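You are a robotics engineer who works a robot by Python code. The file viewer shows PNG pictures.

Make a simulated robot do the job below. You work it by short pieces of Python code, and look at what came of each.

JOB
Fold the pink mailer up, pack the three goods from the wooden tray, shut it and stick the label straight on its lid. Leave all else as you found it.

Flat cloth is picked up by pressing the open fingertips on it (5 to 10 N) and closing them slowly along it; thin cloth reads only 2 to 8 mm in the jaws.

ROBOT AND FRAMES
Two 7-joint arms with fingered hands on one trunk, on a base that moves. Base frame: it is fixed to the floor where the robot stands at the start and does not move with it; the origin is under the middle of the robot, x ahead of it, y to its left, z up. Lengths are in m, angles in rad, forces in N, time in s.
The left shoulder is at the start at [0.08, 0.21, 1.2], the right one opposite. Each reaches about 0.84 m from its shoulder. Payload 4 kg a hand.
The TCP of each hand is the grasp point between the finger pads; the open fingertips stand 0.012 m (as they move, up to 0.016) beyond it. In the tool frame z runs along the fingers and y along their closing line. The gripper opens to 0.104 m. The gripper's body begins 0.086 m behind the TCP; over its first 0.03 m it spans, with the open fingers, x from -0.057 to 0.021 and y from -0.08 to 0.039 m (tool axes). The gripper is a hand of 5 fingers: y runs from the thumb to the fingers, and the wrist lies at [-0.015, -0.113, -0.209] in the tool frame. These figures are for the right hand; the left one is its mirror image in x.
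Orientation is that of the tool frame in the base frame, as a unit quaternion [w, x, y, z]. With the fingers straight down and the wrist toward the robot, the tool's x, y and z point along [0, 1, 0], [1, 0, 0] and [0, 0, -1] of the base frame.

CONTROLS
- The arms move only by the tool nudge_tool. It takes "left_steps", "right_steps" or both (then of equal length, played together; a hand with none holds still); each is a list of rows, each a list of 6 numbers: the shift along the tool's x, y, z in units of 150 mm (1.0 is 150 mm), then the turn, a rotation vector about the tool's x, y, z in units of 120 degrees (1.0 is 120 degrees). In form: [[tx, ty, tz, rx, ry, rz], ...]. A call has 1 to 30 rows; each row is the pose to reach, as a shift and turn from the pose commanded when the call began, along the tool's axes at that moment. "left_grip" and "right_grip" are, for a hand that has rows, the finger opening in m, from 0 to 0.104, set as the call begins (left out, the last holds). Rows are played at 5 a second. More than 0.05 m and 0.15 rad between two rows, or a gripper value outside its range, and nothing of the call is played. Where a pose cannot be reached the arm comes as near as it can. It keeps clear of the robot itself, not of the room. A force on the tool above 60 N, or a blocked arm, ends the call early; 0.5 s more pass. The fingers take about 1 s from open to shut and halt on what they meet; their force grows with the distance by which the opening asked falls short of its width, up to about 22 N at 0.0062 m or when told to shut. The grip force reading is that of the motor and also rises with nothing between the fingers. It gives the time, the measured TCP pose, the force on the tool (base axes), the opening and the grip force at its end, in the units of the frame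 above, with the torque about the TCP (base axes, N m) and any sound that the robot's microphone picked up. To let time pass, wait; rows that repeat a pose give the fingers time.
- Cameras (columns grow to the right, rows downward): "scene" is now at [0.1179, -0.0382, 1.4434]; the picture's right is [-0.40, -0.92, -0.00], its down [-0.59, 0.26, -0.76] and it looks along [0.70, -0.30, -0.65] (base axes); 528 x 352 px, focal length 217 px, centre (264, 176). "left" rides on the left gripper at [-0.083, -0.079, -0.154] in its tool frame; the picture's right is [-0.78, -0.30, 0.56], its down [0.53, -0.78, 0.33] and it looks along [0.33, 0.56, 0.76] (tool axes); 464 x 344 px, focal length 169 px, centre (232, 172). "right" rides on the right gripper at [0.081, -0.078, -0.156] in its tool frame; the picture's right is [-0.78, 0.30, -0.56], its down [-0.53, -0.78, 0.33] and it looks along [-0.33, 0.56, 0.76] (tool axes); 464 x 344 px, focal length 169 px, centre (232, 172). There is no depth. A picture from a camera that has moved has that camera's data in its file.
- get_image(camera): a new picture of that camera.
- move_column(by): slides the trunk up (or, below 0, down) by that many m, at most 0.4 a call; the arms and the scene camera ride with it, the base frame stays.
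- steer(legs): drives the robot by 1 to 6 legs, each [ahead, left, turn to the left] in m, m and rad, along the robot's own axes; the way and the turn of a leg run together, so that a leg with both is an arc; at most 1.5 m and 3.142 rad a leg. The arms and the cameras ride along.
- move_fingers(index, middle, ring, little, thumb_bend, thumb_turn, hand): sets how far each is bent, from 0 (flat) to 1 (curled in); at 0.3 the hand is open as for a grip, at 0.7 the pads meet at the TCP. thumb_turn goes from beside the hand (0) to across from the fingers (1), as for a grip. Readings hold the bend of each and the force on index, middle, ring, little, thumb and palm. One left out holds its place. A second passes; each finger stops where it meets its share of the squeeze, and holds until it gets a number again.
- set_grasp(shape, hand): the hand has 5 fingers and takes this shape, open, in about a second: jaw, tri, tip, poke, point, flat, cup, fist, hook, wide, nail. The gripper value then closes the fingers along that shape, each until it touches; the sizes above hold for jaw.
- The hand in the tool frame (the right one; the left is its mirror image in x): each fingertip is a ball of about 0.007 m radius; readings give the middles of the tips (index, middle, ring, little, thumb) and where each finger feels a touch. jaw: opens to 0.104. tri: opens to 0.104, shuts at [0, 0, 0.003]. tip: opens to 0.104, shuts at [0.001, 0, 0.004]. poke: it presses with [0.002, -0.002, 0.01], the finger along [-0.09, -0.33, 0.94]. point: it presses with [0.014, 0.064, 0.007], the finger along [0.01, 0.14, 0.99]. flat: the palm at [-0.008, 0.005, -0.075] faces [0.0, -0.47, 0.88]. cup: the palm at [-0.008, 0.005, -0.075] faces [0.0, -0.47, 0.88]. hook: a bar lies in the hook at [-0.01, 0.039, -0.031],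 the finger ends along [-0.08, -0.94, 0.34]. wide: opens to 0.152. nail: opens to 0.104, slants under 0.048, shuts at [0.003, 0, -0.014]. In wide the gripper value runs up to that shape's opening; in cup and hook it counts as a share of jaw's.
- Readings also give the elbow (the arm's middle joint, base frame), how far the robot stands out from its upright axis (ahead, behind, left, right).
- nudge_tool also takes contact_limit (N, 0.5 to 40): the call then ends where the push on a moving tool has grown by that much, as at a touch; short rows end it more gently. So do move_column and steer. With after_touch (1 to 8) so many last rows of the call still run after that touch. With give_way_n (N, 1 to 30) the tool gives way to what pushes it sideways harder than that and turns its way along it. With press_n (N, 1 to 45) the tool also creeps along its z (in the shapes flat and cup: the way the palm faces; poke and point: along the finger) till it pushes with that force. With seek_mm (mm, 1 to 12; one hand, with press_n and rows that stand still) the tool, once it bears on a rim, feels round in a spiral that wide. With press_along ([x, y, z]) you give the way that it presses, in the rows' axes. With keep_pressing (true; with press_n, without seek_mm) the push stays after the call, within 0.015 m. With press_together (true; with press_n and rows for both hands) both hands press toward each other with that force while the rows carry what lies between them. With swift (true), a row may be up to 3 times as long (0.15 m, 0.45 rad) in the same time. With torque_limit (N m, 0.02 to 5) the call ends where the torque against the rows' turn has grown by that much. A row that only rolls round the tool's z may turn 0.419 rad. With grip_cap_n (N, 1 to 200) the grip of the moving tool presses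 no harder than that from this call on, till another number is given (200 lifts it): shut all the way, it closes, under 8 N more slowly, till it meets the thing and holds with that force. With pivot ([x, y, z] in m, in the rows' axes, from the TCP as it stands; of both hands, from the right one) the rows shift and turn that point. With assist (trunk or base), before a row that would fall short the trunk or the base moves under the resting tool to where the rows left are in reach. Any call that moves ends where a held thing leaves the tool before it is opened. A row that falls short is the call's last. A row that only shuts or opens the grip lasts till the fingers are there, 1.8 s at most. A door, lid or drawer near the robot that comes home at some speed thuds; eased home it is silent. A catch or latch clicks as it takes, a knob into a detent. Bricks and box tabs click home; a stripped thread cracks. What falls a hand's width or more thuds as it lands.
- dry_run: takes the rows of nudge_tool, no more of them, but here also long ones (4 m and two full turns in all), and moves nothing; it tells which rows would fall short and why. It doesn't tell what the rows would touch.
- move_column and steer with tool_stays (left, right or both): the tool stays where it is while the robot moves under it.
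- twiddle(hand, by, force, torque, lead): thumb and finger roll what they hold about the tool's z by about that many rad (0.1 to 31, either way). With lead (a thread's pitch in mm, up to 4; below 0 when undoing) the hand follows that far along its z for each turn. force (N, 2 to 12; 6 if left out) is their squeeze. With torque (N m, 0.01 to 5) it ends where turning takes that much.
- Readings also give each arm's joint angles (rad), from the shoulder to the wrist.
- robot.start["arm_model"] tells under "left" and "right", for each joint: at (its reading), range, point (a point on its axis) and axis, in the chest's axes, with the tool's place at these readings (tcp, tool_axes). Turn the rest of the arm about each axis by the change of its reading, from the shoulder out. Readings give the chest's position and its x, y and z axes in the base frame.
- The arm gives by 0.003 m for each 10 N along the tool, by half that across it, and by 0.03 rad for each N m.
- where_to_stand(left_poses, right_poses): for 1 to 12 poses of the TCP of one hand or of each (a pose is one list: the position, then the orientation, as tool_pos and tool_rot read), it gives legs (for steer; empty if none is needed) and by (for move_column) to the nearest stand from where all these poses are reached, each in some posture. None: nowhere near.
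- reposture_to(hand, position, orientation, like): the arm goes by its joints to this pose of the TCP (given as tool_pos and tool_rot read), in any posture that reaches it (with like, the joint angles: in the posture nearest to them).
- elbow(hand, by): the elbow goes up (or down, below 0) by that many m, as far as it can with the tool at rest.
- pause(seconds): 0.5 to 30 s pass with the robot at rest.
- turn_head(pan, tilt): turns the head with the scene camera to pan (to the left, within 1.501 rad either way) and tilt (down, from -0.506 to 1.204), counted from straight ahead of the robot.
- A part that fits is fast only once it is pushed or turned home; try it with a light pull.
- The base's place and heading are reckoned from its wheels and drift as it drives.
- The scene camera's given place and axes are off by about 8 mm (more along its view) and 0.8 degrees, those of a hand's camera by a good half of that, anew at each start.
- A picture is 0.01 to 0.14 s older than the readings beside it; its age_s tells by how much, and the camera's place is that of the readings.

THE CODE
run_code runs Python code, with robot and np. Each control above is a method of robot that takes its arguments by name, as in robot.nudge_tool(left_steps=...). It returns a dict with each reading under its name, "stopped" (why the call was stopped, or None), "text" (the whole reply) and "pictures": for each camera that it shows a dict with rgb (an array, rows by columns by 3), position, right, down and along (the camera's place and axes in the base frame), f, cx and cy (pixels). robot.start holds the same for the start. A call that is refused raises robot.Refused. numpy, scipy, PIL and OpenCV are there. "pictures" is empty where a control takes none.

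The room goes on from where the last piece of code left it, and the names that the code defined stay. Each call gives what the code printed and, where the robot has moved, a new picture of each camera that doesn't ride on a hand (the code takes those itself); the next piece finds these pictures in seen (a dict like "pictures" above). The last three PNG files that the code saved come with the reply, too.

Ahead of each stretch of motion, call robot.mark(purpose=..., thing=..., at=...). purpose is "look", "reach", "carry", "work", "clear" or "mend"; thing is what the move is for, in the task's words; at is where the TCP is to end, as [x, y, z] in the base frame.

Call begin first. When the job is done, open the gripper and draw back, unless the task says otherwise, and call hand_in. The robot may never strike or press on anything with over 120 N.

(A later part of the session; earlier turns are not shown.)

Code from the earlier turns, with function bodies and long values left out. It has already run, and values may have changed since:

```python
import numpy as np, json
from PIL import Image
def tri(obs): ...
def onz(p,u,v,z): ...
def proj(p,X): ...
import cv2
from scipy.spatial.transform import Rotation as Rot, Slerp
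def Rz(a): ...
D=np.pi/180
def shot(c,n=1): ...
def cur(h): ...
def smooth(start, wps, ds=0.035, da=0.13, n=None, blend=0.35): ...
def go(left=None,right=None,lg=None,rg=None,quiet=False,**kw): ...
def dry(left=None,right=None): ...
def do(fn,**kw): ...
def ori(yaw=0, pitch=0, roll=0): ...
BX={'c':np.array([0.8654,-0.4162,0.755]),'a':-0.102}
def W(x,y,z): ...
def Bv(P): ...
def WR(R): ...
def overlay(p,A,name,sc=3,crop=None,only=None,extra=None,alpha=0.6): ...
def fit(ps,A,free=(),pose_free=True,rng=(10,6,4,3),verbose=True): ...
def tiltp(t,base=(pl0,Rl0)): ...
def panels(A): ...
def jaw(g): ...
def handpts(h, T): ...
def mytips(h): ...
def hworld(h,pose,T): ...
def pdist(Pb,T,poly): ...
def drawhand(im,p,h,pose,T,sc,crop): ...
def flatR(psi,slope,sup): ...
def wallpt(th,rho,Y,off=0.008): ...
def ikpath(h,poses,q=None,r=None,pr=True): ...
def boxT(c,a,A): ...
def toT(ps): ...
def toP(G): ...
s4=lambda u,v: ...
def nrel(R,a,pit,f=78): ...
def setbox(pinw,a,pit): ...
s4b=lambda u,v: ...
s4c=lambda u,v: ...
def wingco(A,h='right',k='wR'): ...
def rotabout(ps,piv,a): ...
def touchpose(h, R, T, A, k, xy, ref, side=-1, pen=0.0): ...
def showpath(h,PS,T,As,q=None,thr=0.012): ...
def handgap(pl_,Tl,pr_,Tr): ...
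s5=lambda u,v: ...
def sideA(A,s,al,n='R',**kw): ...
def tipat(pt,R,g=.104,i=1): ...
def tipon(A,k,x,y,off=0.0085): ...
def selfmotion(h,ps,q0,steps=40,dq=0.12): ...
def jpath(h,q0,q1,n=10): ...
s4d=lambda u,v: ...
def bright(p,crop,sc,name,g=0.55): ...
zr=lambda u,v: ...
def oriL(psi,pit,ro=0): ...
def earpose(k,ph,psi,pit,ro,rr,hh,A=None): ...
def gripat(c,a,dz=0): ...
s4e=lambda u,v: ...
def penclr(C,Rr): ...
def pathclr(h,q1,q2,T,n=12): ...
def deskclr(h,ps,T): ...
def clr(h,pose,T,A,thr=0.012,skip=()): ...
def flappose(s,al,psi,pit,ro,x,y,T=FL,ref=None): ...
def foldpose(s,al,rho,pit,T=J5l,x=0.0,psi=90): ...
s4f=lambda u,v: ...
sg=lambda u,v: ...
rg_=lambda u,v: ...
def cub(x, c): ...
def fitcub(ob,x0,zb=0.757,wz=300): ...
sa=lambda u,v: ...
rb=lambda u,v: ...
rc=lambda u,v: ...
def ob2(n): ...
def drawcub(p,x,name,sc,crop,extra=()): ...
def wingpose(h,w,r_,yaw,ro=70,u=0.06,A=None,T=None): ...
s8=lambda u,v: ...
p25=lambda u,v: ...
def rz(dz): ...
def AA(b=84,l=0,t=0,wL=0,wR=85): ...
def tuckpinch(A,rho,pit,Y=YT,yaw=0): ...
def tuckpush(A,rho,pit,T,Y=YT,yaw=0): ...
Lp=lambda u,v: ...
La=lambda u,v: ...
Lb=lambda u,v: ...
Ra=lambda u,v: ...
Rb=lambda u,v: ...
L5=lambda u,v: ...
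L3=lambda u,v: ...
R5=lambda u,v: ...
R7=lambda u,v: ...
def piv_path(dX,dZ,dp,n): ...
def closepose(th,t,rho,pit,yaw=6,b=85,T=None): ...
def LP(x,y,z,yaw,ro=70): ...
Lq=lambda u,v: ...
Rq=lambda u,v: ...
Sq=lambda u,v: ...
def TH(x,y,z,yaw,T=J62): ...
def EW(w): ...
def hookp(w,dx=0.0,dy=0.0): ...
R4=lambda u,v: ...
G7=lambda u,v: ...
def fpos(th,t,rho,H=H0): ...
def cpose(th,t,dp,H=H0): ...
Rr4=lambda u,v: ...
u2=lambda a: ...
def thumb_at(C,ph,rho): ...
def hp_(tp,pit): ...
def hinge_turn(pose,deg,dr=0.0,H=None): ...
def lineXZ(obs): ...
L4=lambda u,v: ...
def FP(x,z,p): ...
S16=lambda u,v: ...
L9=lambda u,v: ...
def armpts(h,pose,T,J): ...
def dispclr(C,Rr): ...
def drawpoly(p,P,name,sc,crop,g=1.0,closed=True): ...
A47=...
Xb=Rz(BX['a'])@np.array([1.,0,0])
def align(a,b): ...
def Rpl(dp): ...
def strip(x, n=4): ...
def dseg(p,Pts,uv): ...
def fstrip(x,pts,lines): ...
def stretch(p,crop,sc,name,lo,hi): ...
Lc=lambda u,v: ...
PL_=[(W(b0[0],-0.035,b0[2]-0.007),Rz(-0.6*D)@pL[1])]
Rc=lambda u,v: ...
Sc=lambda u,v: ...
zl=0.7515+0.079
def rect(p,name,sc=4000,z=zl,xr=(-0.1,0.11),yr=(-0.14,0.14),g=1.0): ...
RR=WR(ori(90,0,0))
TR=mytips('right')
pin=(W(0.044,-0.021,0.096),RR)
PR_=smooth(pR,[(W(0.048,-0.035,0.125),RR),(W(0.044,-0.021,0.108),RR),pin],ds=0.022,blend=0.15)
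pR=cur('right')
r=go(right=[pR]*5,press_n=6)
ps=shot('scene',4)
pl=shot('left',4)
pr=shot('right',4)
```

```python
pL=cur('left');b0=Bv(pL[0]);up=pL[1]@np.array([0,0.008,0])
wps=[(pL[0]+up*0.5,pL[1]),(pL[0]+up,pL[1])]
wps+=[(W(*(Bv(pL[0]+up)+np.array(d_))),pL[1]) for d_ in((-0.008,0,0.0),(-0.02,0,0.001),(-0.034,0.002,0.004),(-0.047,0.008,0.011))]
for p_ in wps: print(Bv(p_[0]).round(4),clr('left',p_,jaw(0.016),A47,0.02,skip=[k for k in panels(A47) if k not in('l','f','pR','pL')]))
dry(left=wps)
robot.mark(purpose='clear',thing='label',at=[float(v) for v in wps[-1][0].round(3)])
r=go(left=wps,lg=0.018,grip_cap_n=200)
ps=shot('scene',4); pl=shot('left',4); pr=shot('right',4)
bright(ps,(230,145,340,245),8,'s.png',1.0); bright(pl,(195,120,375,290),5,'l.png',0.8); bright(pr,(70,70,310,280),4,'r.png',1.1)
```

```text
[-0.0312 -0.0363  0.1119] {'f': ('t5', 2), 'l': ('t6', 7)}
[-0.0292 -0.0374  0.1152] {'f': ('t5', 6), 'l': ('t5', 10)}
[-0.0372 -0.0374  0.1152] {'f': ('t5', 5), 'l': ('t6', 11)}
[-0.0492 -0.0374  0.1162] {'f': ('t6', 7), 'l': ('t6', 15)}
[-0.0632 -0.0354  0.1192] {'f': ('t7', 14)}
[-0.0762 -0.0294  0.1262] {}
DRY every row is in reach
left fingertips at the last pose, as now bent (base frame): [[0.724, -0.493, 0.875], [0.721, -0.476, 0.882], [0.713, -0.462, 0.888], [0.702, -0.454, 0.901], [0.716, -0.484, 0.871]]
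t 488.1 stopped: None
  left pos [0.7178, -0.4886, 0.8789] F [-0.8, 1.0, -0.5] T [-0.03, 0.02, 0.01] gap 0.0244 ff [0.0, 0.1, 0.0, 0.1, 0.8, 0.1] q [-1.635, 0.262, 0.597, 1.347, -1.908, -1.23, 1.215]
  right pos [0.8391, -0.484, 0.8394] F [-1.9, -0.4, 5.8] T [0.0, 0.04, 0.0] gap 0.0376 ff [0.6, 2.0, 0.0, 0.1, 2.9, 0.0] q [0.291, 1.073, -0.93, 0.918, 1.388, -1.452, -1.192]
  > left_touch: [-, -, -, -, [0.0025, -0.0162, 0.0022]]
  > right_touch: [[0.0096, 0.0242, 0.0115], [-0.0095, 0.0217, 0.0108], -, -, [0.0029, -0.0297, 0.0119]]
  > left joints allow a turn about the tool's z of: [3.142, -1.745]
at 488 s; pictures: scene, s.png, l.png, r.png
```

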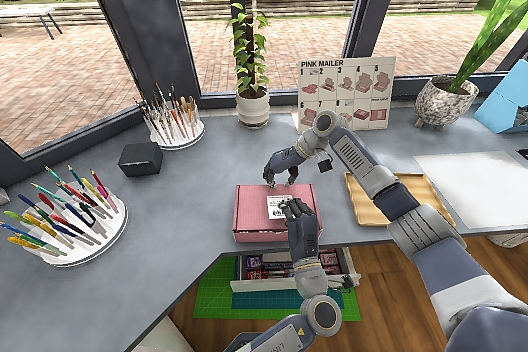

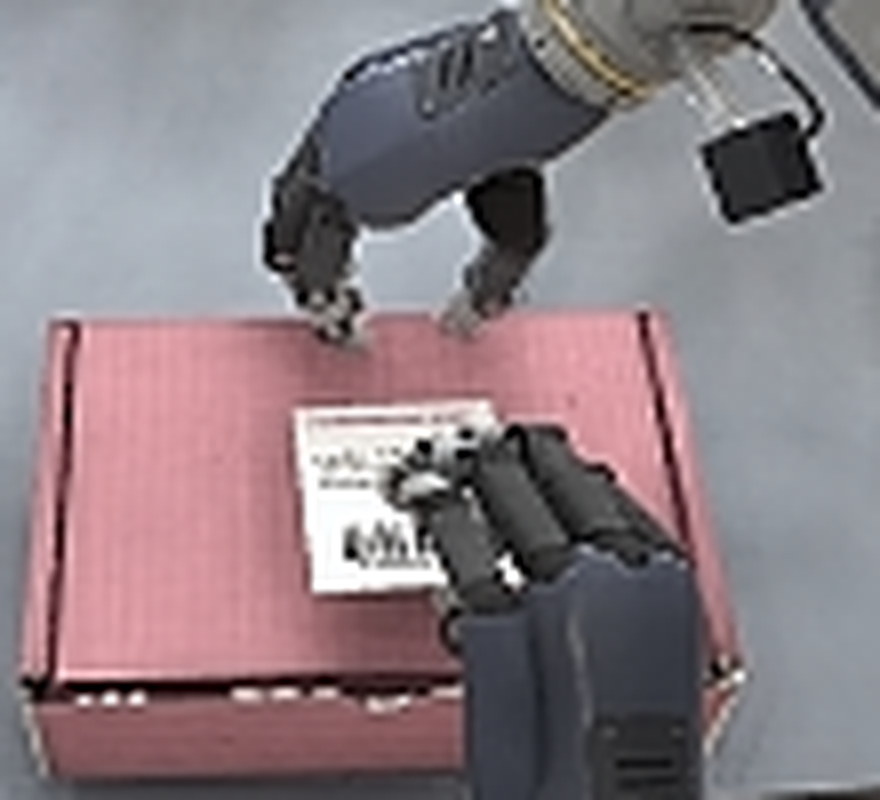

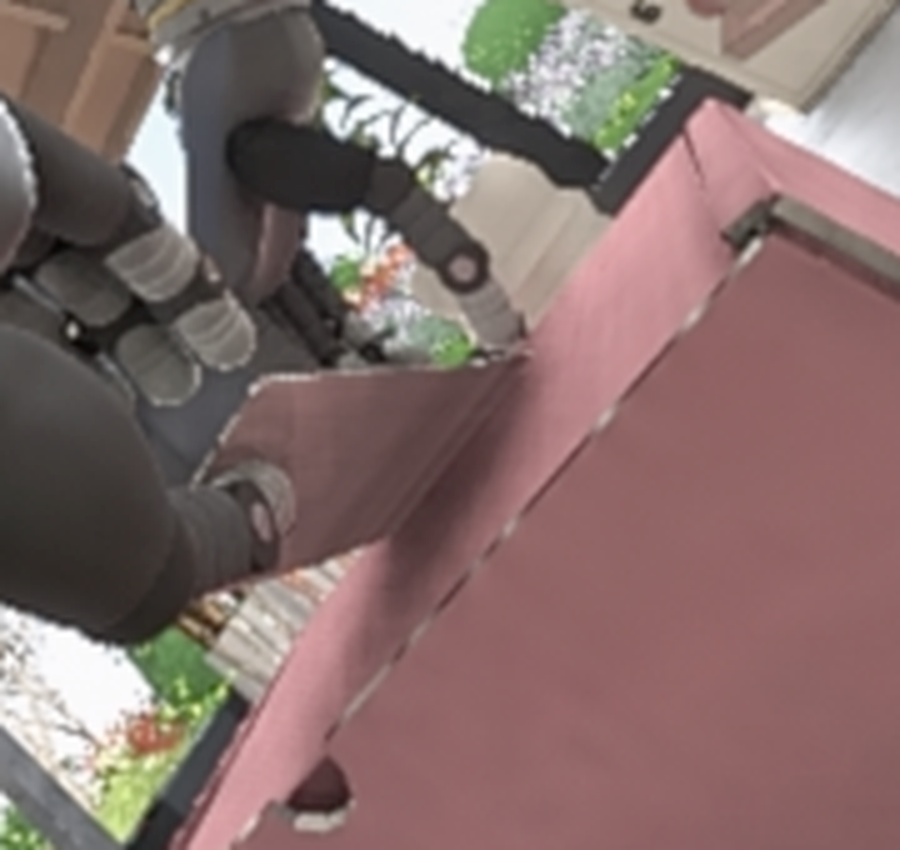

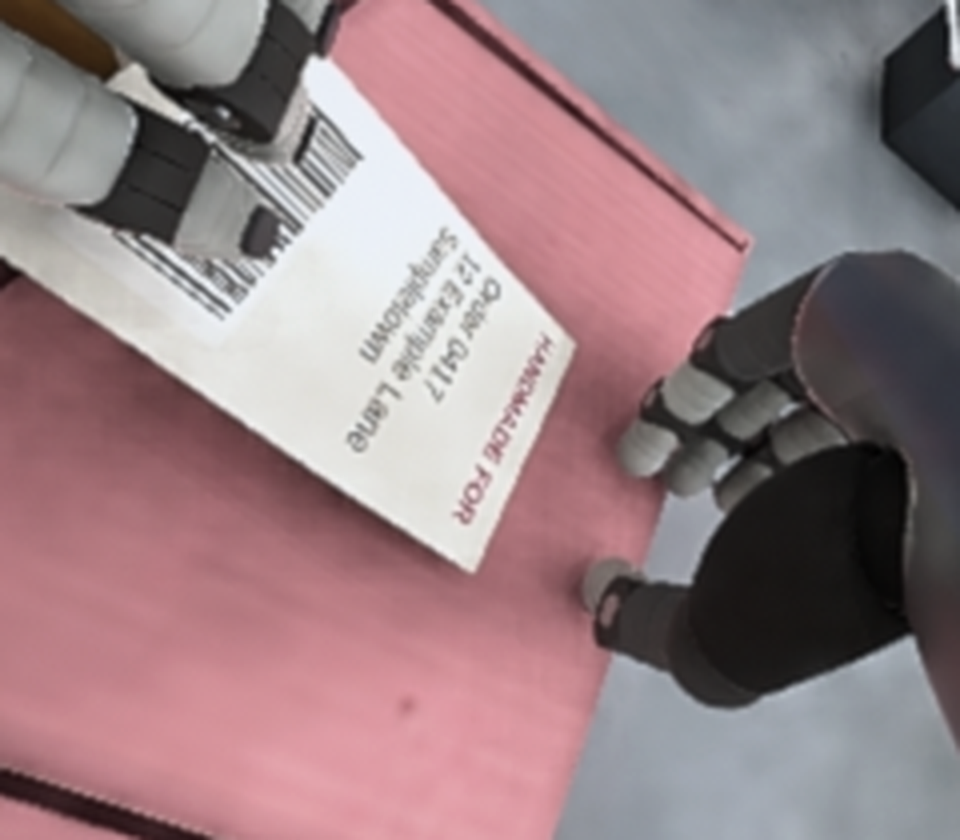

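```python
r=do('pause',seconds=1.0)
for k in('left_mean force','left_finger forces','left_fingertips','left_touch','left_bend','left_finger_gap','right_mean force','right_finger forces','right_fingertips'): print(k,r.get(k))
ps=shot('scene',4); pl=shot('left',4); pr=shot('right',4)
cB=BX['c'].copy();aB=BX['a']
BX['c']=cB-Xb*0.022
A48=fit([ps,pr],A47,free=(),rng=(6,4,3,2))
Xb=Rz(BX['a'])@np.array([1.,0,0]);Yb=Rz(BX['a'])@np.array([0,1.,0])
print(BX['c']-cB)
rect(pr,'r.png');overlay(ps,A48,'s.png',6,(220,165,340,255),only=('l','f'));bright(pl,(205,160,325,260),9,'l.png',0.7)
```

```text
t 489.4 stopped: None
  left pos [0.7182, -0.4867, 0.8764] F [-0.9, 0.2, -0.4] T [0.01, 0.01, 0.01] gap 0.0207 ff [0.1, 0.1, 0.0, 0.0, 0.7, 0.1] q [-1.635, 0.264, 0.597, 1.344, -1.909, -1.232, 1.218]
  right pos [0.8396, -0.4838, 0.8399] F [-0.2, 0.9, 5.9] T [0.0, 0.02, 0.04] gap 0.0344 ff [0.7, 2.2, 0.0, 0.0, 3.2, 0.0] q [0.291, 1.073, -0.929, 0.918, 1.386, -1.45, -1.19]
  > left_mean force: [-0.02, 0.15, -0.25]
  > left_touch: [-, -, -, -, [0.0031, -0.0147, 0.0028]]
  > right_mean force: [-0.27, 0.45, 5.6]
  > right_touch: [[0.0091, 0.0254, 0.0124], [-0.008, 0.0233, 0.0119], -, -, [0.0041, -0.0288, 0.0121]]
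left_mean force [-0.02, 0.15, -0.25]
left_finger forces [0.1, 0.1, 0.0, 0.0, 0.7, 0.1]
left_fingertips [[-0.0065, 0.0156, 0.0042], [0.0111, 0.0155, 0.0046], [0.0268, 0.0156, -0.0003], [0.0416, 0.0185, -0.0114], [0.0001, -0.0215, 0.0027]]
left_touch [None, None, None, None, [0.0031, -0.0147, 0.0028]]
left_bend [0.63, 0.63, 0.63, 0.63, 0.61, 1.0]
left_finger_gap 0.0207
right_mean force [-0.27, 0.45, 5.6]
right_finger forces [0.7, 2.2, 0.0, 0.0, 3.2, 0.0]
right_fingertips [[0.0066, 0.0241, 0.0034], [-0.0107, 0.0254, 0.0035], [-0.0278, 0.0247, 0.0], [-0.0424, 0.0276, -0.0138], [-0.0002, -0.0256, 0.0032]]
fit [ 0.7716 -0.459   0.7515] -3.09 {} n [324, 160] med 0.45
[-0.0241  0.0017  0.    ]
at 490 s; pictures: scene, r.png, s.png, l.png
```

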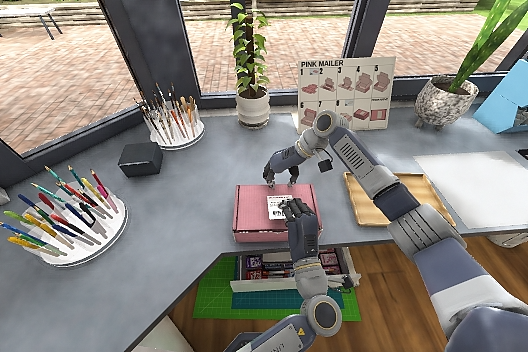

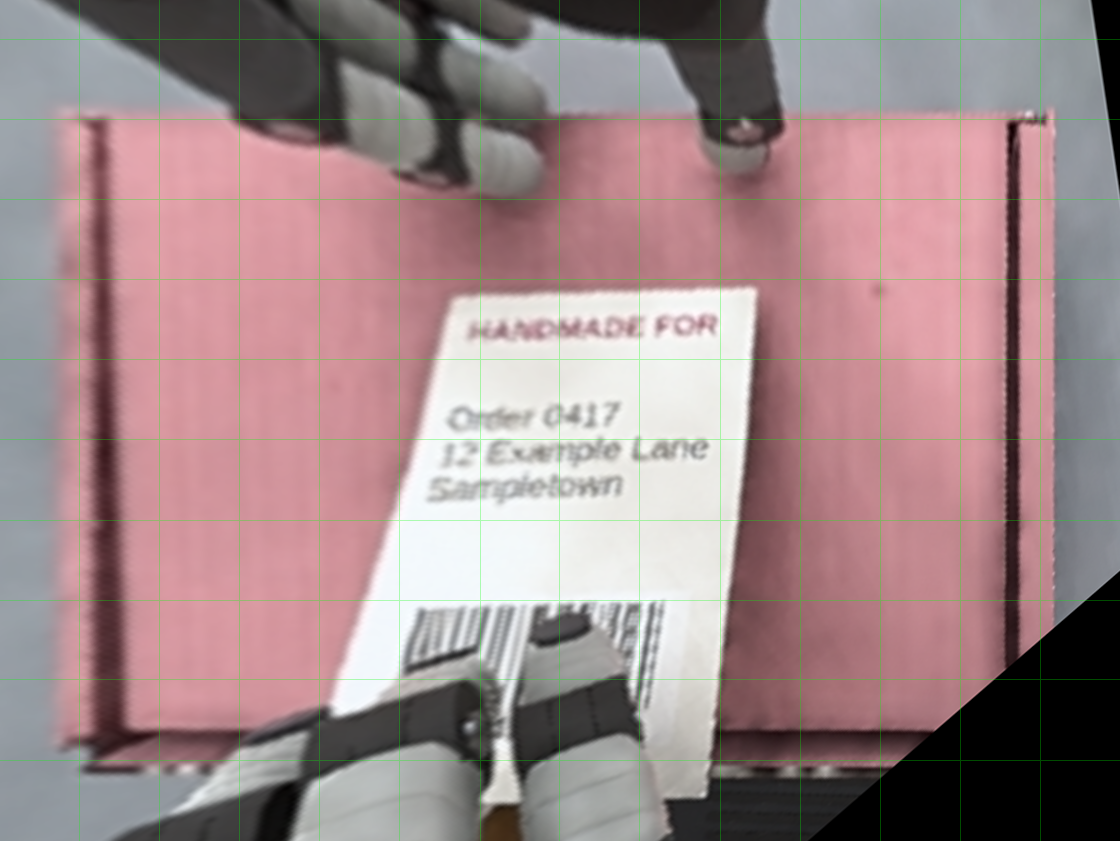

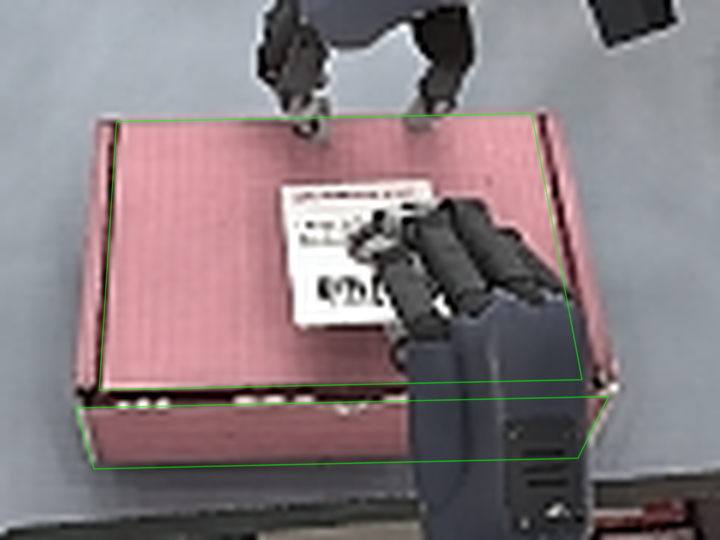

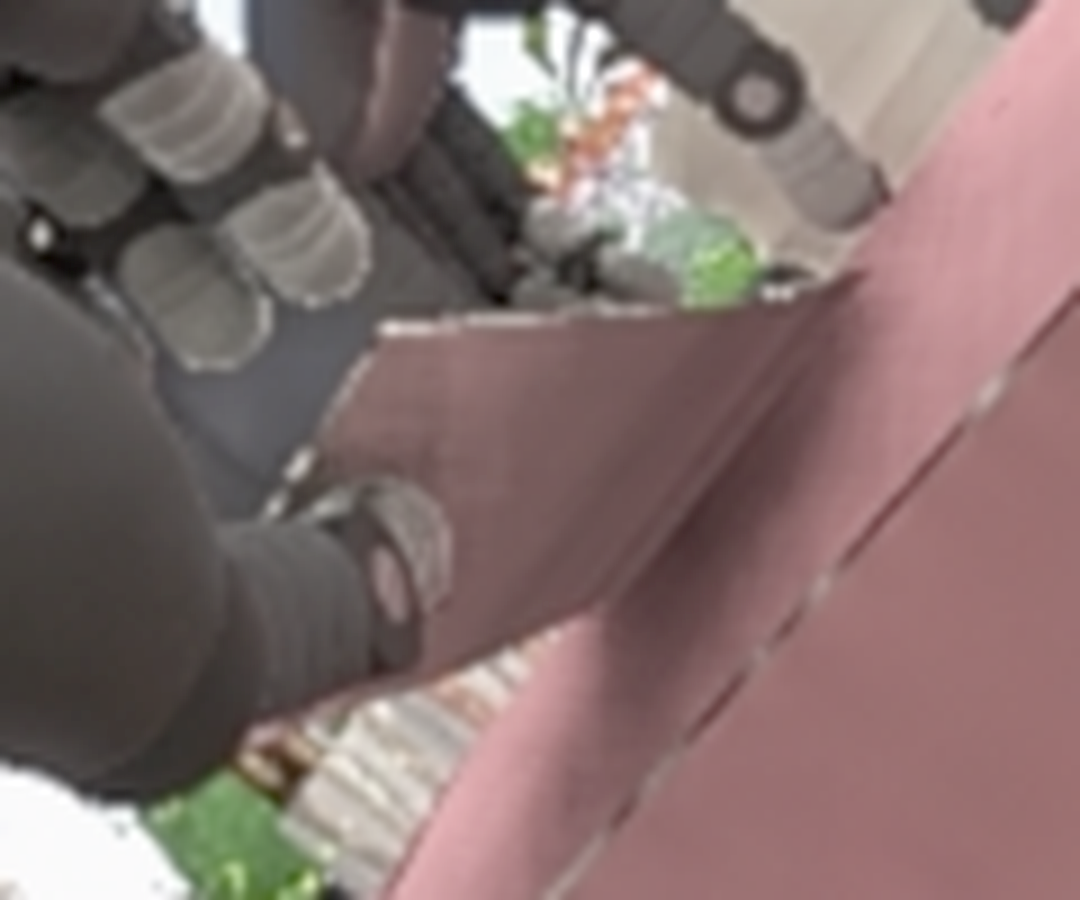

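```python
pL=cur('left');b0=Bv(pL[0]);print(b0,Bv(cur('right')[0]))
fe=np.array([0.037,-0.029,0.0785]);ch=0.0985;a0=np.arctan2(b0[2]-fe[2],fe[0]-b0[0]);print(a0/D,np.hypot(b0[2]-fe[2],fe[0]-b0[0]))
arc=[(W(fe[0]-ch*np.cos(a),b0[1],fe[2]+ch*np.sin(a)),pL[1]) for a in np.linspace(a0,50*D,5)]
lift=[(arc[-1][0]+np.array([0,0,dz])-Xb*dz*0.2,pL[1]) for dz in(0.005,0.01,0.015)]
for p_ in arc+lift: print(Bv(p_[0]).round(4),handgap(p_,jaw(0),cur('right'),mytips('right')))
dry(left=arc+lift)
```

```text
[-0.0518 -0.0305  0.1249] [ 0.0692 -0.0211  0.0884]
27.58178915349696 0.10021287862012306
[-0.0503 -0.0305  0.1241] ('m3', 'cam', 76)
[-0.0454 -0.0305  0.1324] ('m3', 'cam', 67)
[-0.0398 -0.0305  0.1402] ('m3', 'cam', 59)
[-0.0334 -0.0305  0.1474] ('m3', 'cam', 52)
[-0.0263 -0.0305  0.154 ] ('i3', 'cam', 44)
[-0.0273 -0.0305  0.159 ] ('i3', 'cam', 41)
[-0.0283 -0.0305  0.164 ] ('i3', 'cam', 38)
[-0.0293 -0.0305  0.169 ] ('i3', 'cam', 35)
DRY every row is in reach
left fingertips at the last pose, as now bent (base frame): [[0.753, -0.497, 0.931], [0.75, -0.482, 0.938], [0.744, -0.468, 0.946], [0.733, -0.459, 0.959], [0.733, -0.482, 0.902]]
at 490 s; pictures: scene
```

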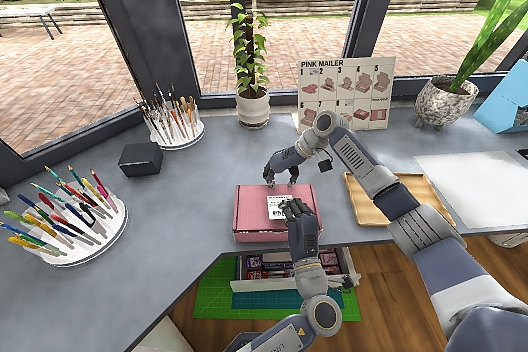

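```python
robot.mark(purpose='mend',thing='label',at=[float(v) for v in lift[-1][0].round(3)])
r=go(left=arc,lg=0.0,grip_cap_n=6,contact_limit=4)
print(r['left_fingertips'])
ps=shot('scene',4); pl=shot('left',4); pr=shot('right',4)
rect(pr,'s.png'); bright(pl,(195,140,375,290),6,'l.png',0.8); bright(pr,(70,40,310,280),4,'r.png',1.1)
```

```text
t 492.5 stopped: None
  left pos [0.7436, -0.4881, 0.9094] F [0.5, -0.5, 0.0] T [0.06, -0.02, -0.02] gap 0.0005 ff [0.3, 0.2, 0.0, 0.1, 0.9, 0.1] q [-1.529, 0.305, 0.552, 1.395, -1.887, -1.145, 1.133]
  right pos [0.8405, -0.4837, 0.8395] F [0.3, -0.7, 5.8] T [-0.11, -0.01, -0.03] gap 0.0344 ff [0.0, 1.8, 0.0, 0.0, 4.8, 0.0] q [0.291, 1.073, -0.929, 0.918, 1.388, -1.45, -1.192]
  > left_touch: [-, -, -, -, [-0.0005, -0.0047, 0.0029]]
  > right_touch: [-, [-0.0081, 0.0239, 0.0121], -, -, [0.0036, -0.029, 0.0119]]
  > left joints allow a turn about the tool's z of: [3.142, -1.396]
[[-0.006, 0.0028, 0.003], [0.0108, 0.0009, 0.0033], [0.027, 0.0009, 0.0003], [0.0422, 0.0019, -0.0117], [-0.0014, -0.0092, 0.0023]]
at 493 s; pictures: scene, s.png, l.png, r.png
```

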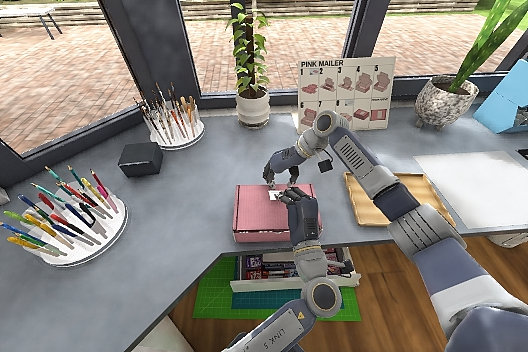

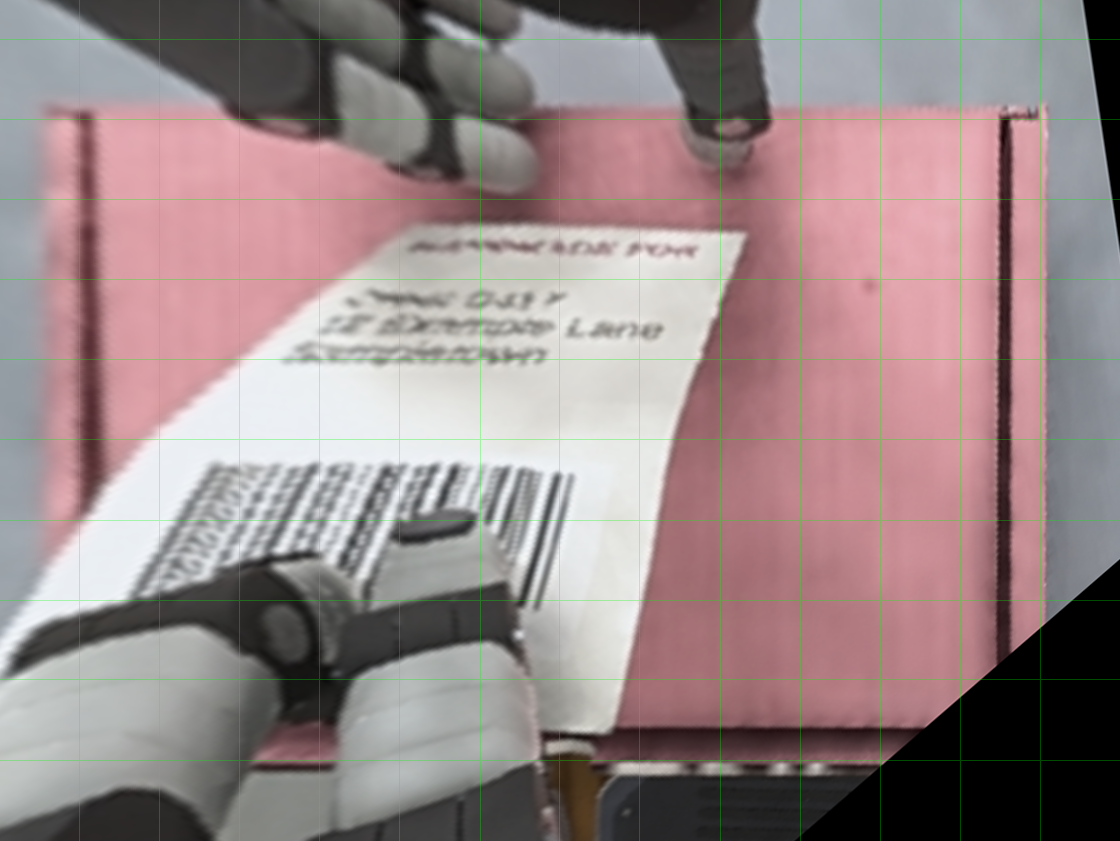

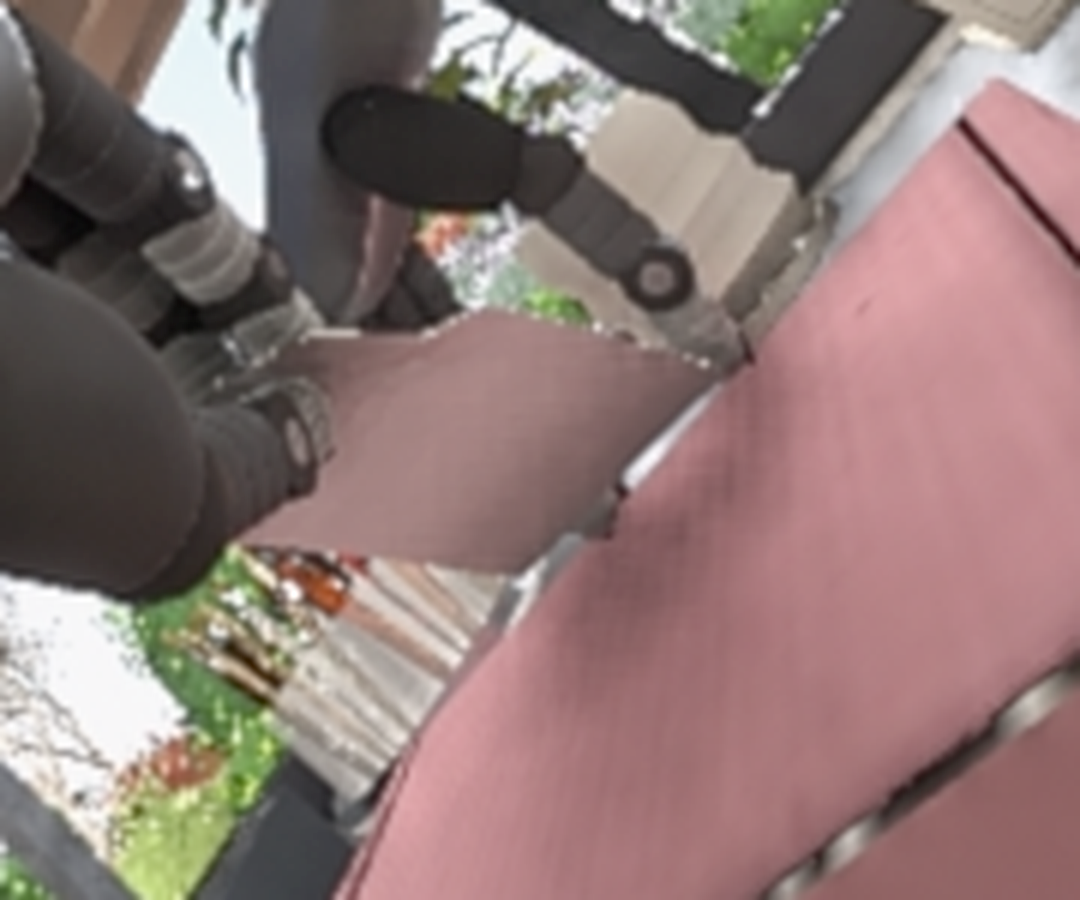

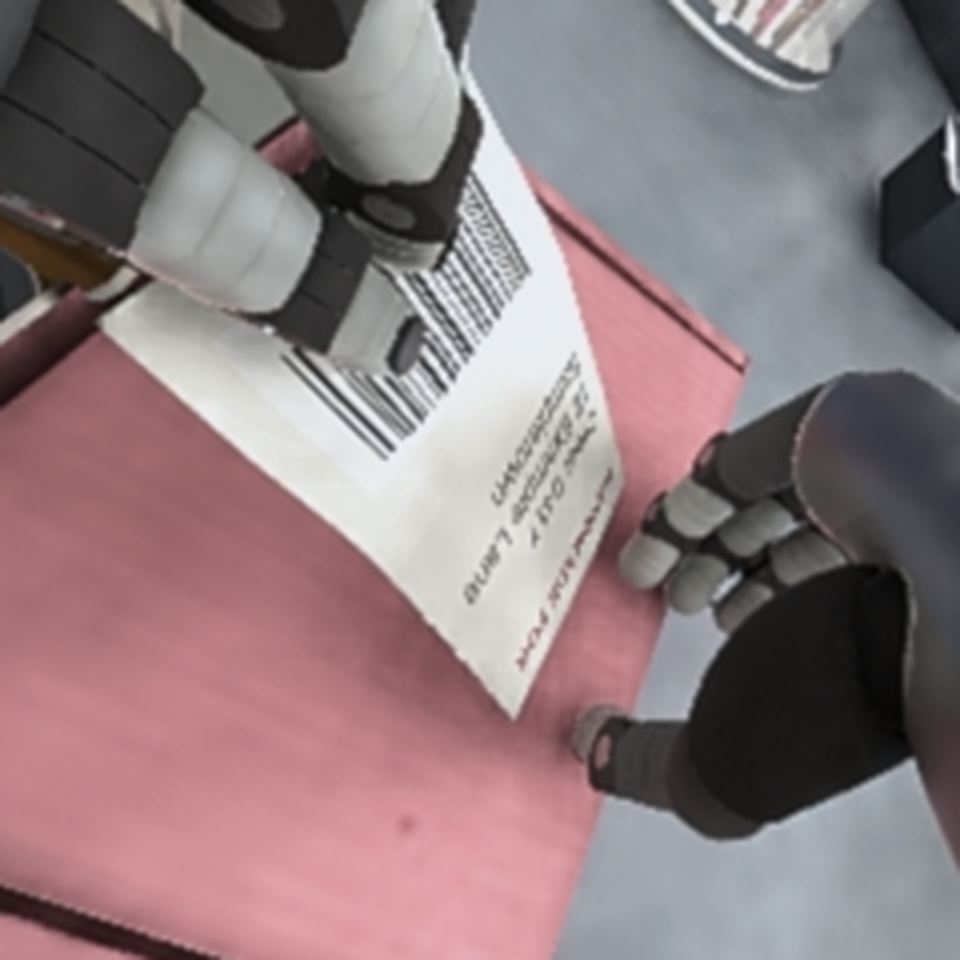

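```python
A48=fit([ps,pr,pl],A48,free=(),rng=(4,3,2))
Xb=Rz(BX['a'])@np.array([1.,0,0]);Yb=Rz(BX['a'])@np.array([0,1.,0])
Lc=lambda u,v:(pl,195+u/6,140+v/6);Rc=lambda u,v:(pr,70+u/4,40+v/4)
E={'fr':tri([Lc(722,372),Rc(515,720)]),'fl':tri([Lc(522,572),Rc(622,480)]),'k2':tri([Lc(490,308),Rc(385,577)]),'k1':tri([Lc(420,335),Rc(250,455)])}
for k,e in E.items(): print(k,Bv(e[0]).round(4),e[1])
v=Bv(E['fl'][0])-Bv(E['fr'][0]);print(np.linalg.norm(v),np.degrees(np.arctan2(-v[0],v[1])),np.degrees(np.arcsin(v[2]/np.linalg.norm(v))))
print(Bv(cur('left')[0]),Bv(cur('right')[0]))
rect(pr,'s.png')
bright(pl,(215,175,275,235),16,'l.png',0.6)
```

```text
fit [ 0.7727 -0.4618  0.7515] -3.04 {} n [301, 76, 120] med 0.53
fr [ 0.0482 -0.0469  0.0867] [0.001 0.001]
fl [0.0475 0.0269 0.092 ] [0.0019 0.0019]
k2 [ 0.0019 -0.0497  0.1333] [0.0006 0.0006]
k1 [-0.0227 -0.0479  0.1405] [0.002 0.002]
0.07398032013309655 0.5183801777785545 4.078296499250455
[-0.0277 -0.0278  0.1579] [ 0.0688 -0.0183  0.088 ]
at 493 s; pictures: s.png, l.png
```

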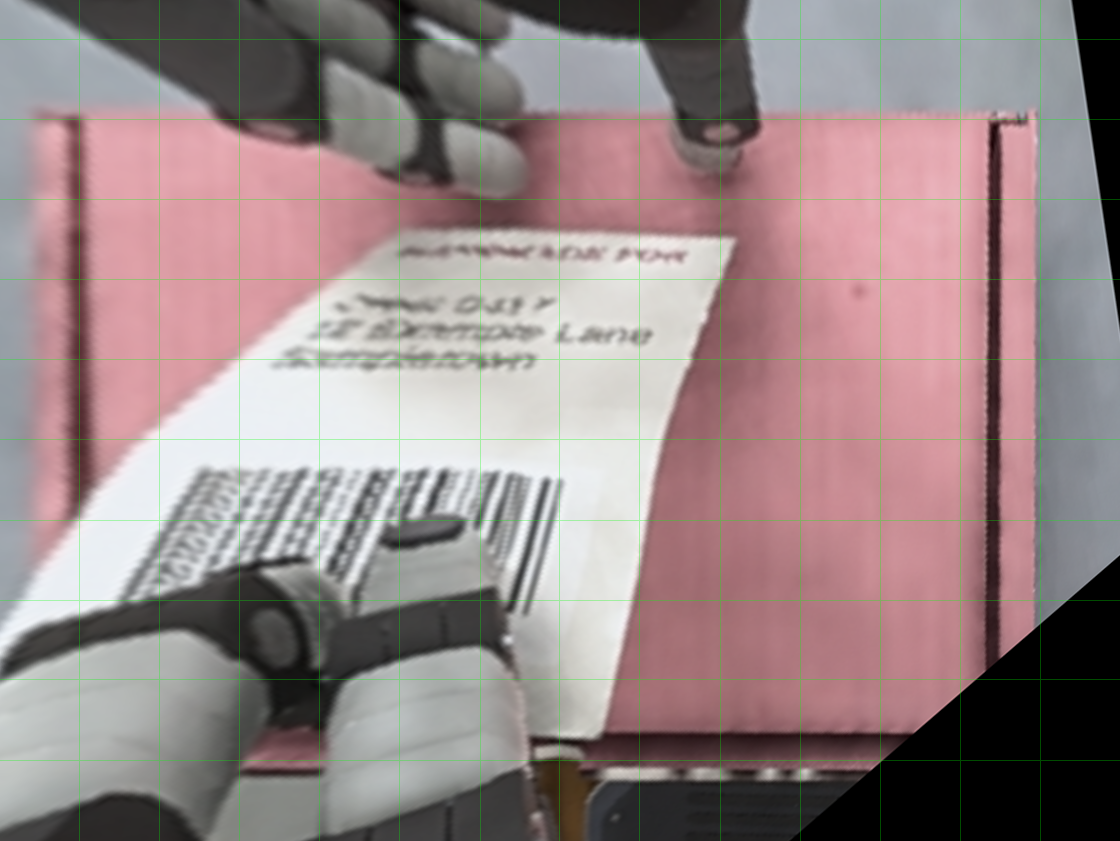

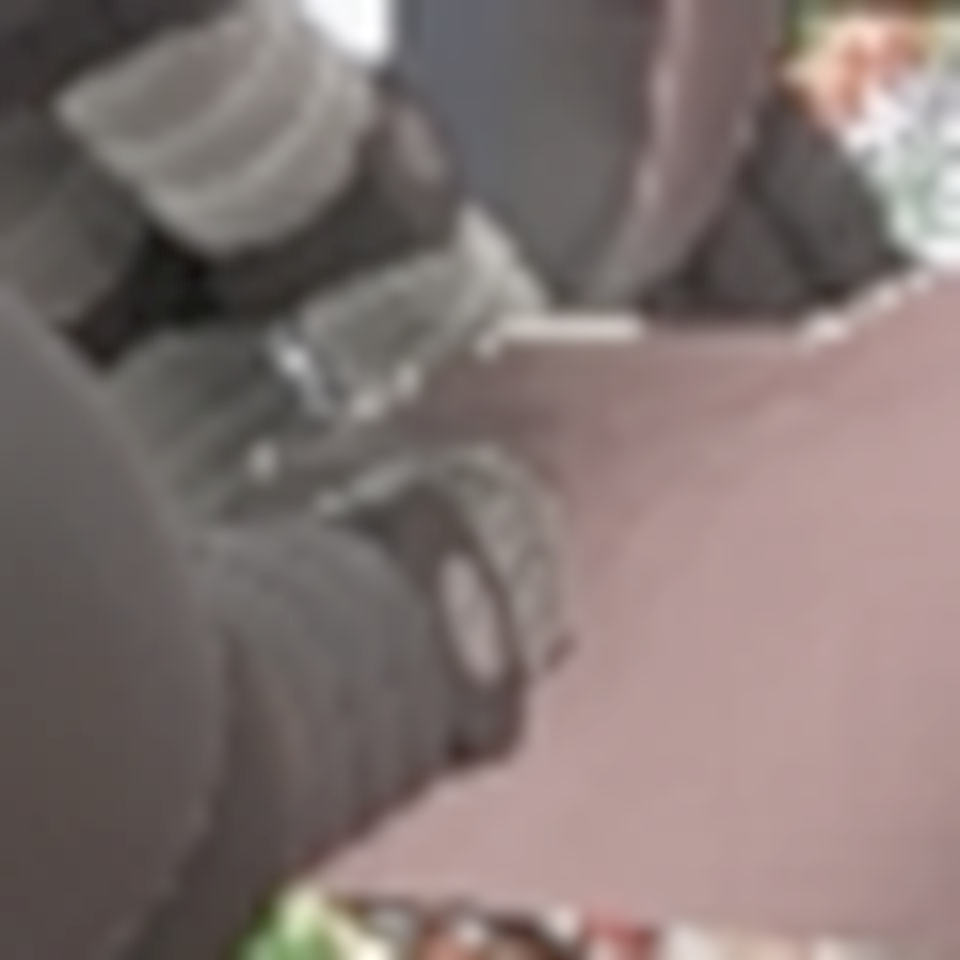

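```python
pL=cur('left');b0=Bv(pL[0]);pR=cur('right');bR=Bv(pR[0])
R3=Rot.from_rotvec(Xb*(-2.0*D)).as_matrix()@pL[1]
edge=np.array([0.0615,-0.0345,0.0785]);ch=0.102;a0=np.arctan2(0.069,0.0755)
PL_=[pL,(W(b0[0]+0.005,b0[1]-0.003,b0[2]),pL[1]),(W(b0[0]+0.011,edge[1]+0.001,b0[2]-0.002),R3),(W(edge[0]-0.0755,edge[1],b0[2]-0.006),R3)]
for s_ in np.linspace(0,1,7):
    a=a0+(np.arcsin(0.032/(ch-0.003))-a0)*s_;c_=ch-0.003*s_
    PL_.append((W(edge[0]-c_*np.cos(a),edge[1],edge[2]+c_*np.sin(a)),R3))
PR_=[(W(bR[0]+dx,bR[1],bR[2]+dz),RR) for dx,dz in((0.001,0.012),(0.004,0.024),(0.004,0.030),(0.003,0.032))]
for i,p_ in enumerate(PL_): print(Bv(p_[0]).round(4),handgap(p_,jaw(0),PR_[min(i,3)],mytips('right')))
dry(PL_,PR_+[PR_[-1]]*(len(PL_)-4))
robot.mark(purpose='mend',thing='label',at=[float(v) for v in PL_[-1][0].round(3)])
r=go(left=PL_,right=PR_)
ps=shot('scene',4); pl=shot('left',4); pr=shot('right',4)
rect(pr,'r.png'); bright(pl,(195,140,375,290),6,'l.png',0.8); rect(ps,'s.png')
print(Bv(cur('left')[0]))
```

```text
[-0.0277 -0.0278  0.1579] ('m3', 'cam', 50)
[-0.0227 -0.0308  0.1579] ('m3', 'cam', 56)
[-0.0167 -0.0335  0.1559] ('i6', 't2', 59)
[-0.014  -0.0345  0.1519] ('i6', 't2', 56)
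[-0.0138 -0.0345  0.1473] ('i6', 't2', 58)
[-0.0179 -0.0345  0.1417] ('i6', 't3', 62)
[-0.0217 -0.0345  0.1358] ('i6', 't3', 67)
[-0.025  -0.0345  0.1297] ('i7', 't5', 71)
[-0.0278 -0.0345  0.1235] ('i7', 't5', 75)
[-0.0302 -0.0345  0.117 ] ('i7', 't6', 78)
[-0.0322 -0.0345  0.1105] ('i7', 't6', 81)
DRY every row is in reach
left fingertips at the last pose, as now bent (base frame): [[0.744, -0.5, 0.859], [0.74, -0.484, 0.863], [0.735, -0.47, 0.869], [0.723, -0.461, 0.882], [0.736, -0.493, 0.85]]
right fingertips at the last pose, as now bent (base frame): [[0.838, -0.459, 0.864], [0.855, -0.459, 0.864], [0.872, -0.46, 0.868], [0.888, -0.458, 0.881], [0.842, -0.508, 0.866]]
t 495.2 stopped: None
  left pos [0.7378, -0.4943, 0.8604] F [-0.8, 0.2, 0.7] T [-0.02, 0.0, 0.01] gap 0.0 ff [5.1, 1.3, 0.0, 0.0, 5.0, 0.0] q [-1.503, 0.298, 0.515, 1.241, -1.927, -1.211, 1.318]
  right pos [0.8439, -0.4845, 0.8677] F [-0.3, -0.8, -0.5] T [0.0, -0.02, 0.03] gap 0.0333 ff [0.1, 0.1, 0.0, 0.0, 0.0, 0.1] q [0.283, 1.124, -0.909, 0.929, 1.391, -1.499, -1.148]
  > left_touch: [[-0.003, -0.0041, 0.0036], [0.0097, -0.0066, 0.0023], -, -, [-0.0004, -0.0048, 0.0038]]
  > left joints allow a turn about the tool's z of: [2.967, -1.571]
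  > right joints allow a turn about the tool's z of: [3.665, -0.698]
[-0.0332 -0.0343  0.1089]
at 495 s; pictures: scene, r.png, l.png, s.png
```

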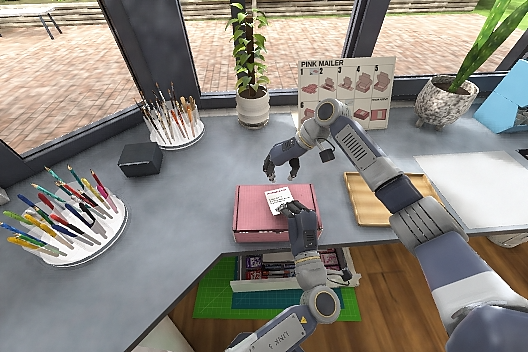

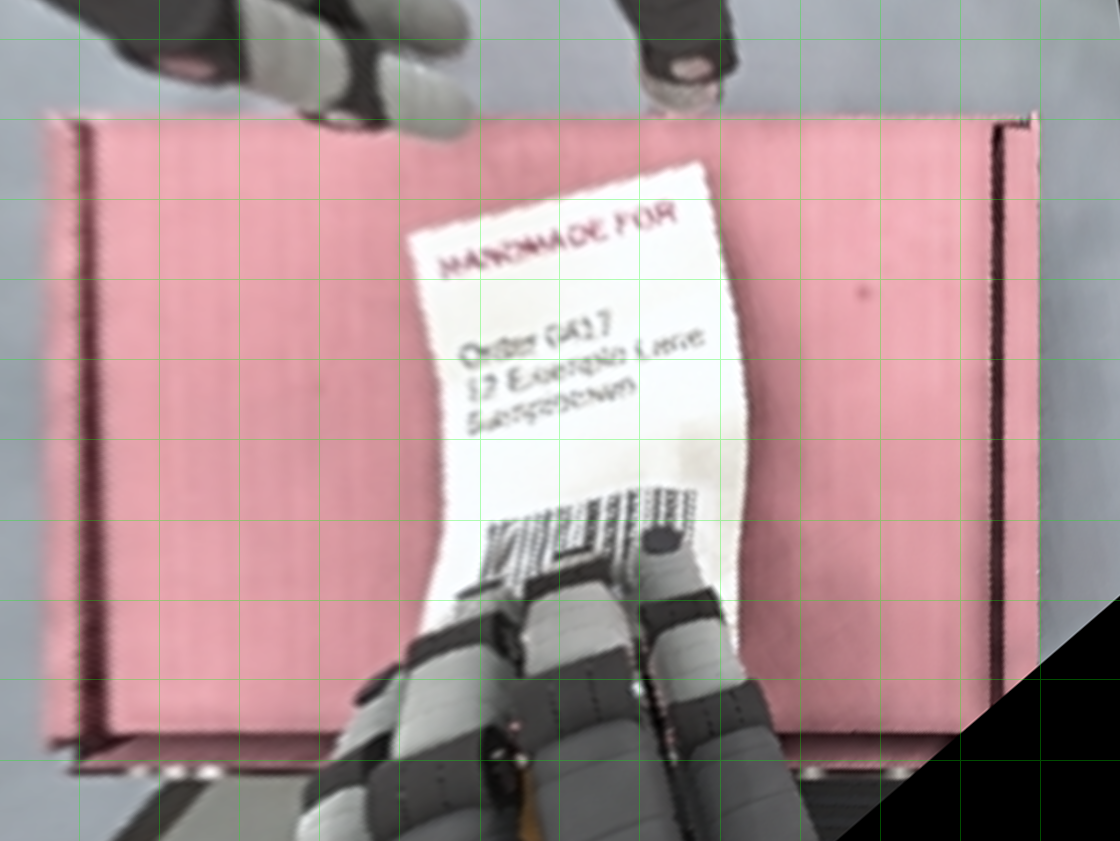

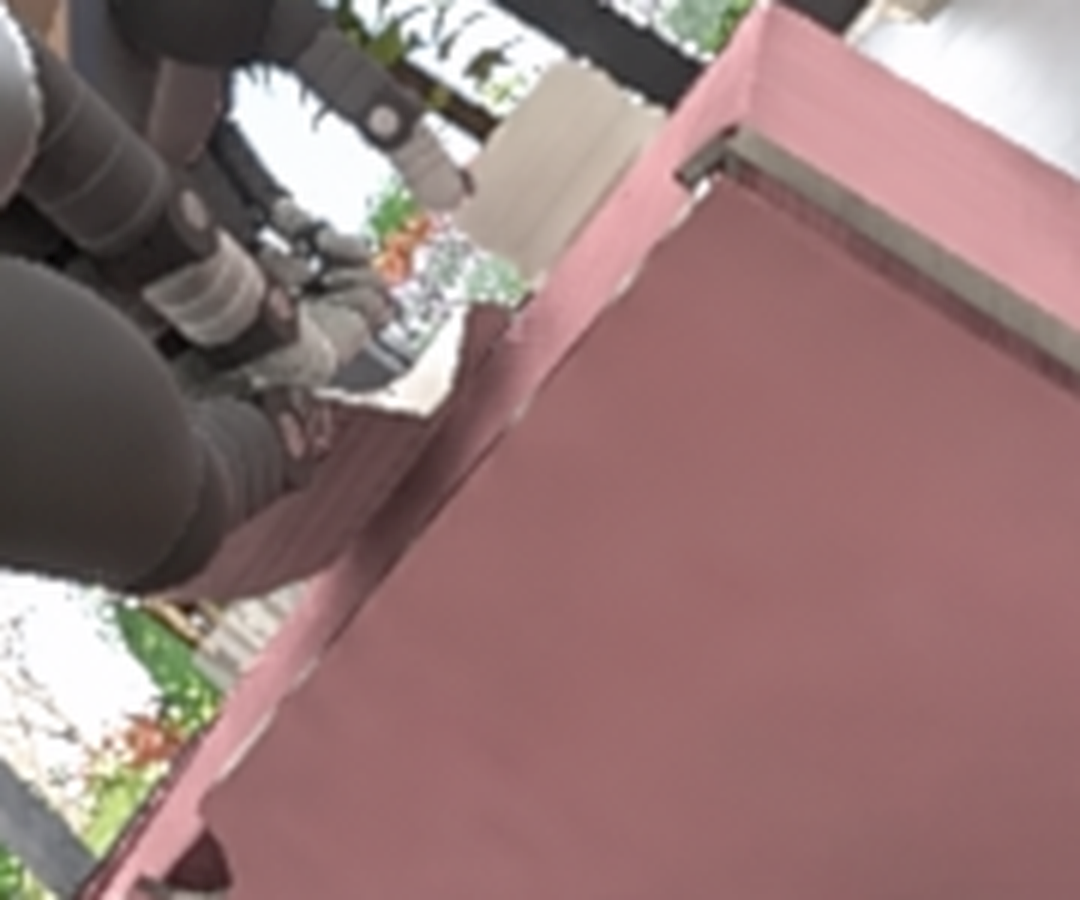

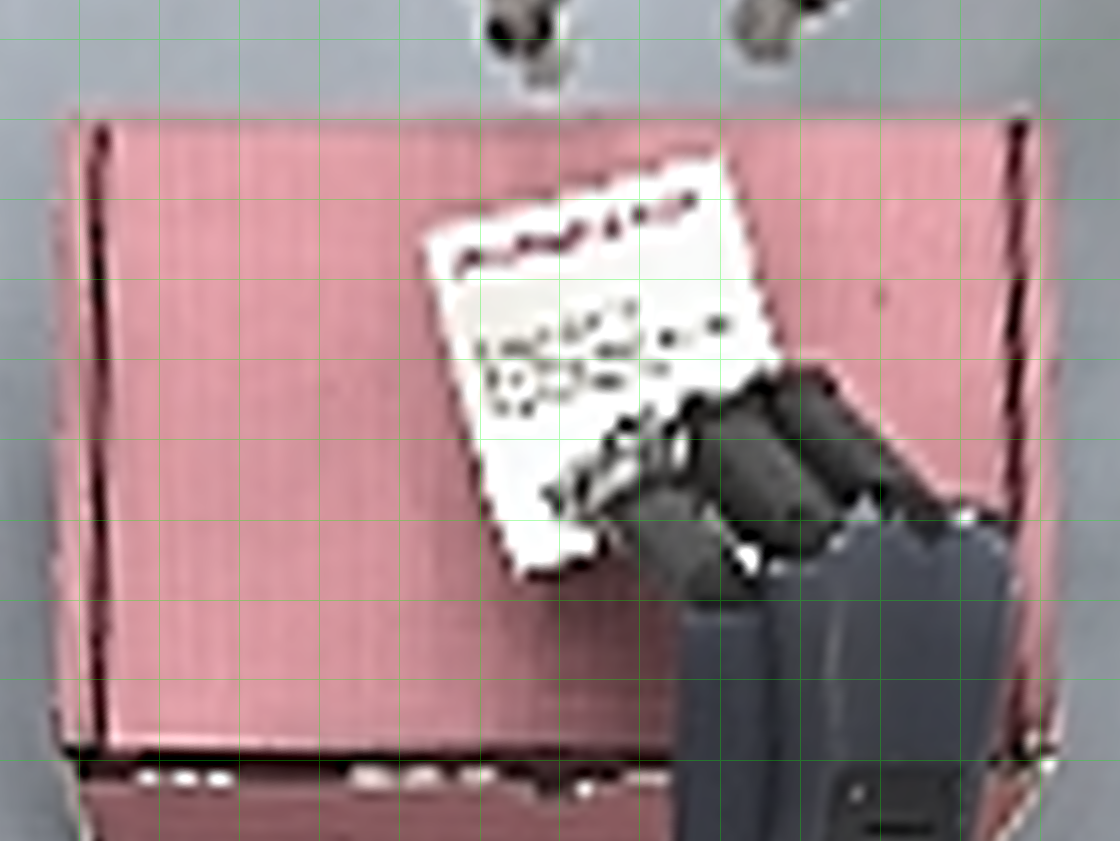

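```python
pL=cur('left');b0=Bv(pL[0]);R0=pL[1]
PL_=[]
for (x,z,t) in((-0.032,0.120,0),(-0.030,0.132,0.05),(-0.027,0.144,0.2),(-0.024,0.155,0.45),(-0.022,0.163,0.7),(-0.021,0.168,0.9),(-0.021,0.169,1.0)):
    PL_.append((W(x,b0[1]+0.004*t,z),Rz(-14*D*t)@R0))
for p_ in PL_: print(Bv(p_[0]).round(4),handgap(p_,jaw(0),cur('right'),mytips('right')))
dry(PL_+[(W(-0.037,-0.030,0.109),PL_[-1][1]),(W(-0.075,-0.030,0.125),PL_[-1][1])])
robot.mark(purpose='mend',thing='label',at=[float(v) for v in PL_[-1][0].round(3)])
r=go(left=PL_)
ps=shot('scene',4); pl=shot('left',4); pr=shot('right',4)
bright(ps,(230,145,340,245),8,'s.png',1.0); bright(pl,(195,140,375,290),6,'l.png',0.8); bright(pr,(70,40,310,280),4,'r.png',1.1)
print(Bv(cur('left')[0]))
```

```text
[-0.032  -0.0343  0.12  ] ('i7', 't5', 79)
[-0.03   -0.0341  0.132 ] ('i6', 't3', 76)
[-0.027  -0.0335  0.144 ] ('i6', 't2', 71)
[-0.024  -0.0325  0.155 ] ('m3', 'cam', 63)
[-0.022  -0.0315  0.163 ] ('m3', 'cam', 58)
[-0.021  -0.0307  0.168 ] ('m3', 'cam', 55)
[-0.021  -0.0303  0.169 ] ('m3', 'cam', 55)
DRY every row is in reach
left fingertips at the last pose, as now bent (base frame): [[0.7, -0.494, 0.872], [0.7, -0.478, 0.878], [0.7, -0.463, 0.885], [0.69, -0.452, 0.898], [0.695, -0.485, 0.866]]
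t 496.9 stopped: None
  left pos [0.7501, -0.4914, 0.9199] F [0.6, -0.5, 0.7] T [-0.02, 0.01, -0.05] gap 0.0 ff [4.8, 1.3, 0.1, 0.0, 5.3, 0.1] q [-1.47, 0.145, 0.511, 1.6, -1.738, -0.873, 1.127]
  right pos [0.8439, -0.4843, 0.8676] F [-0.3, 0.0, -0.5] T [0.01, 0.0, 0.01] gap 0.0333 ff [0.0, 0.1, 0.1, 0.1, 0.1, 0.1] q [0.283, 1.124, -0.909, 0.929, 1.391, -1.499, -1.148]
  > left_touch: [[-0.0027, -0.0041, 0.0025], [0.0088, -0.0058, 0.0022], -, -, [-0.0002, -0.0048, 0.003]]
  > left joints allow a turn about the tool's z of: [0.524, -1.745]
[-0.021  -0.0307  0.1684]
at 497 s; pictures: scene, s.png, l.png, r.png
```

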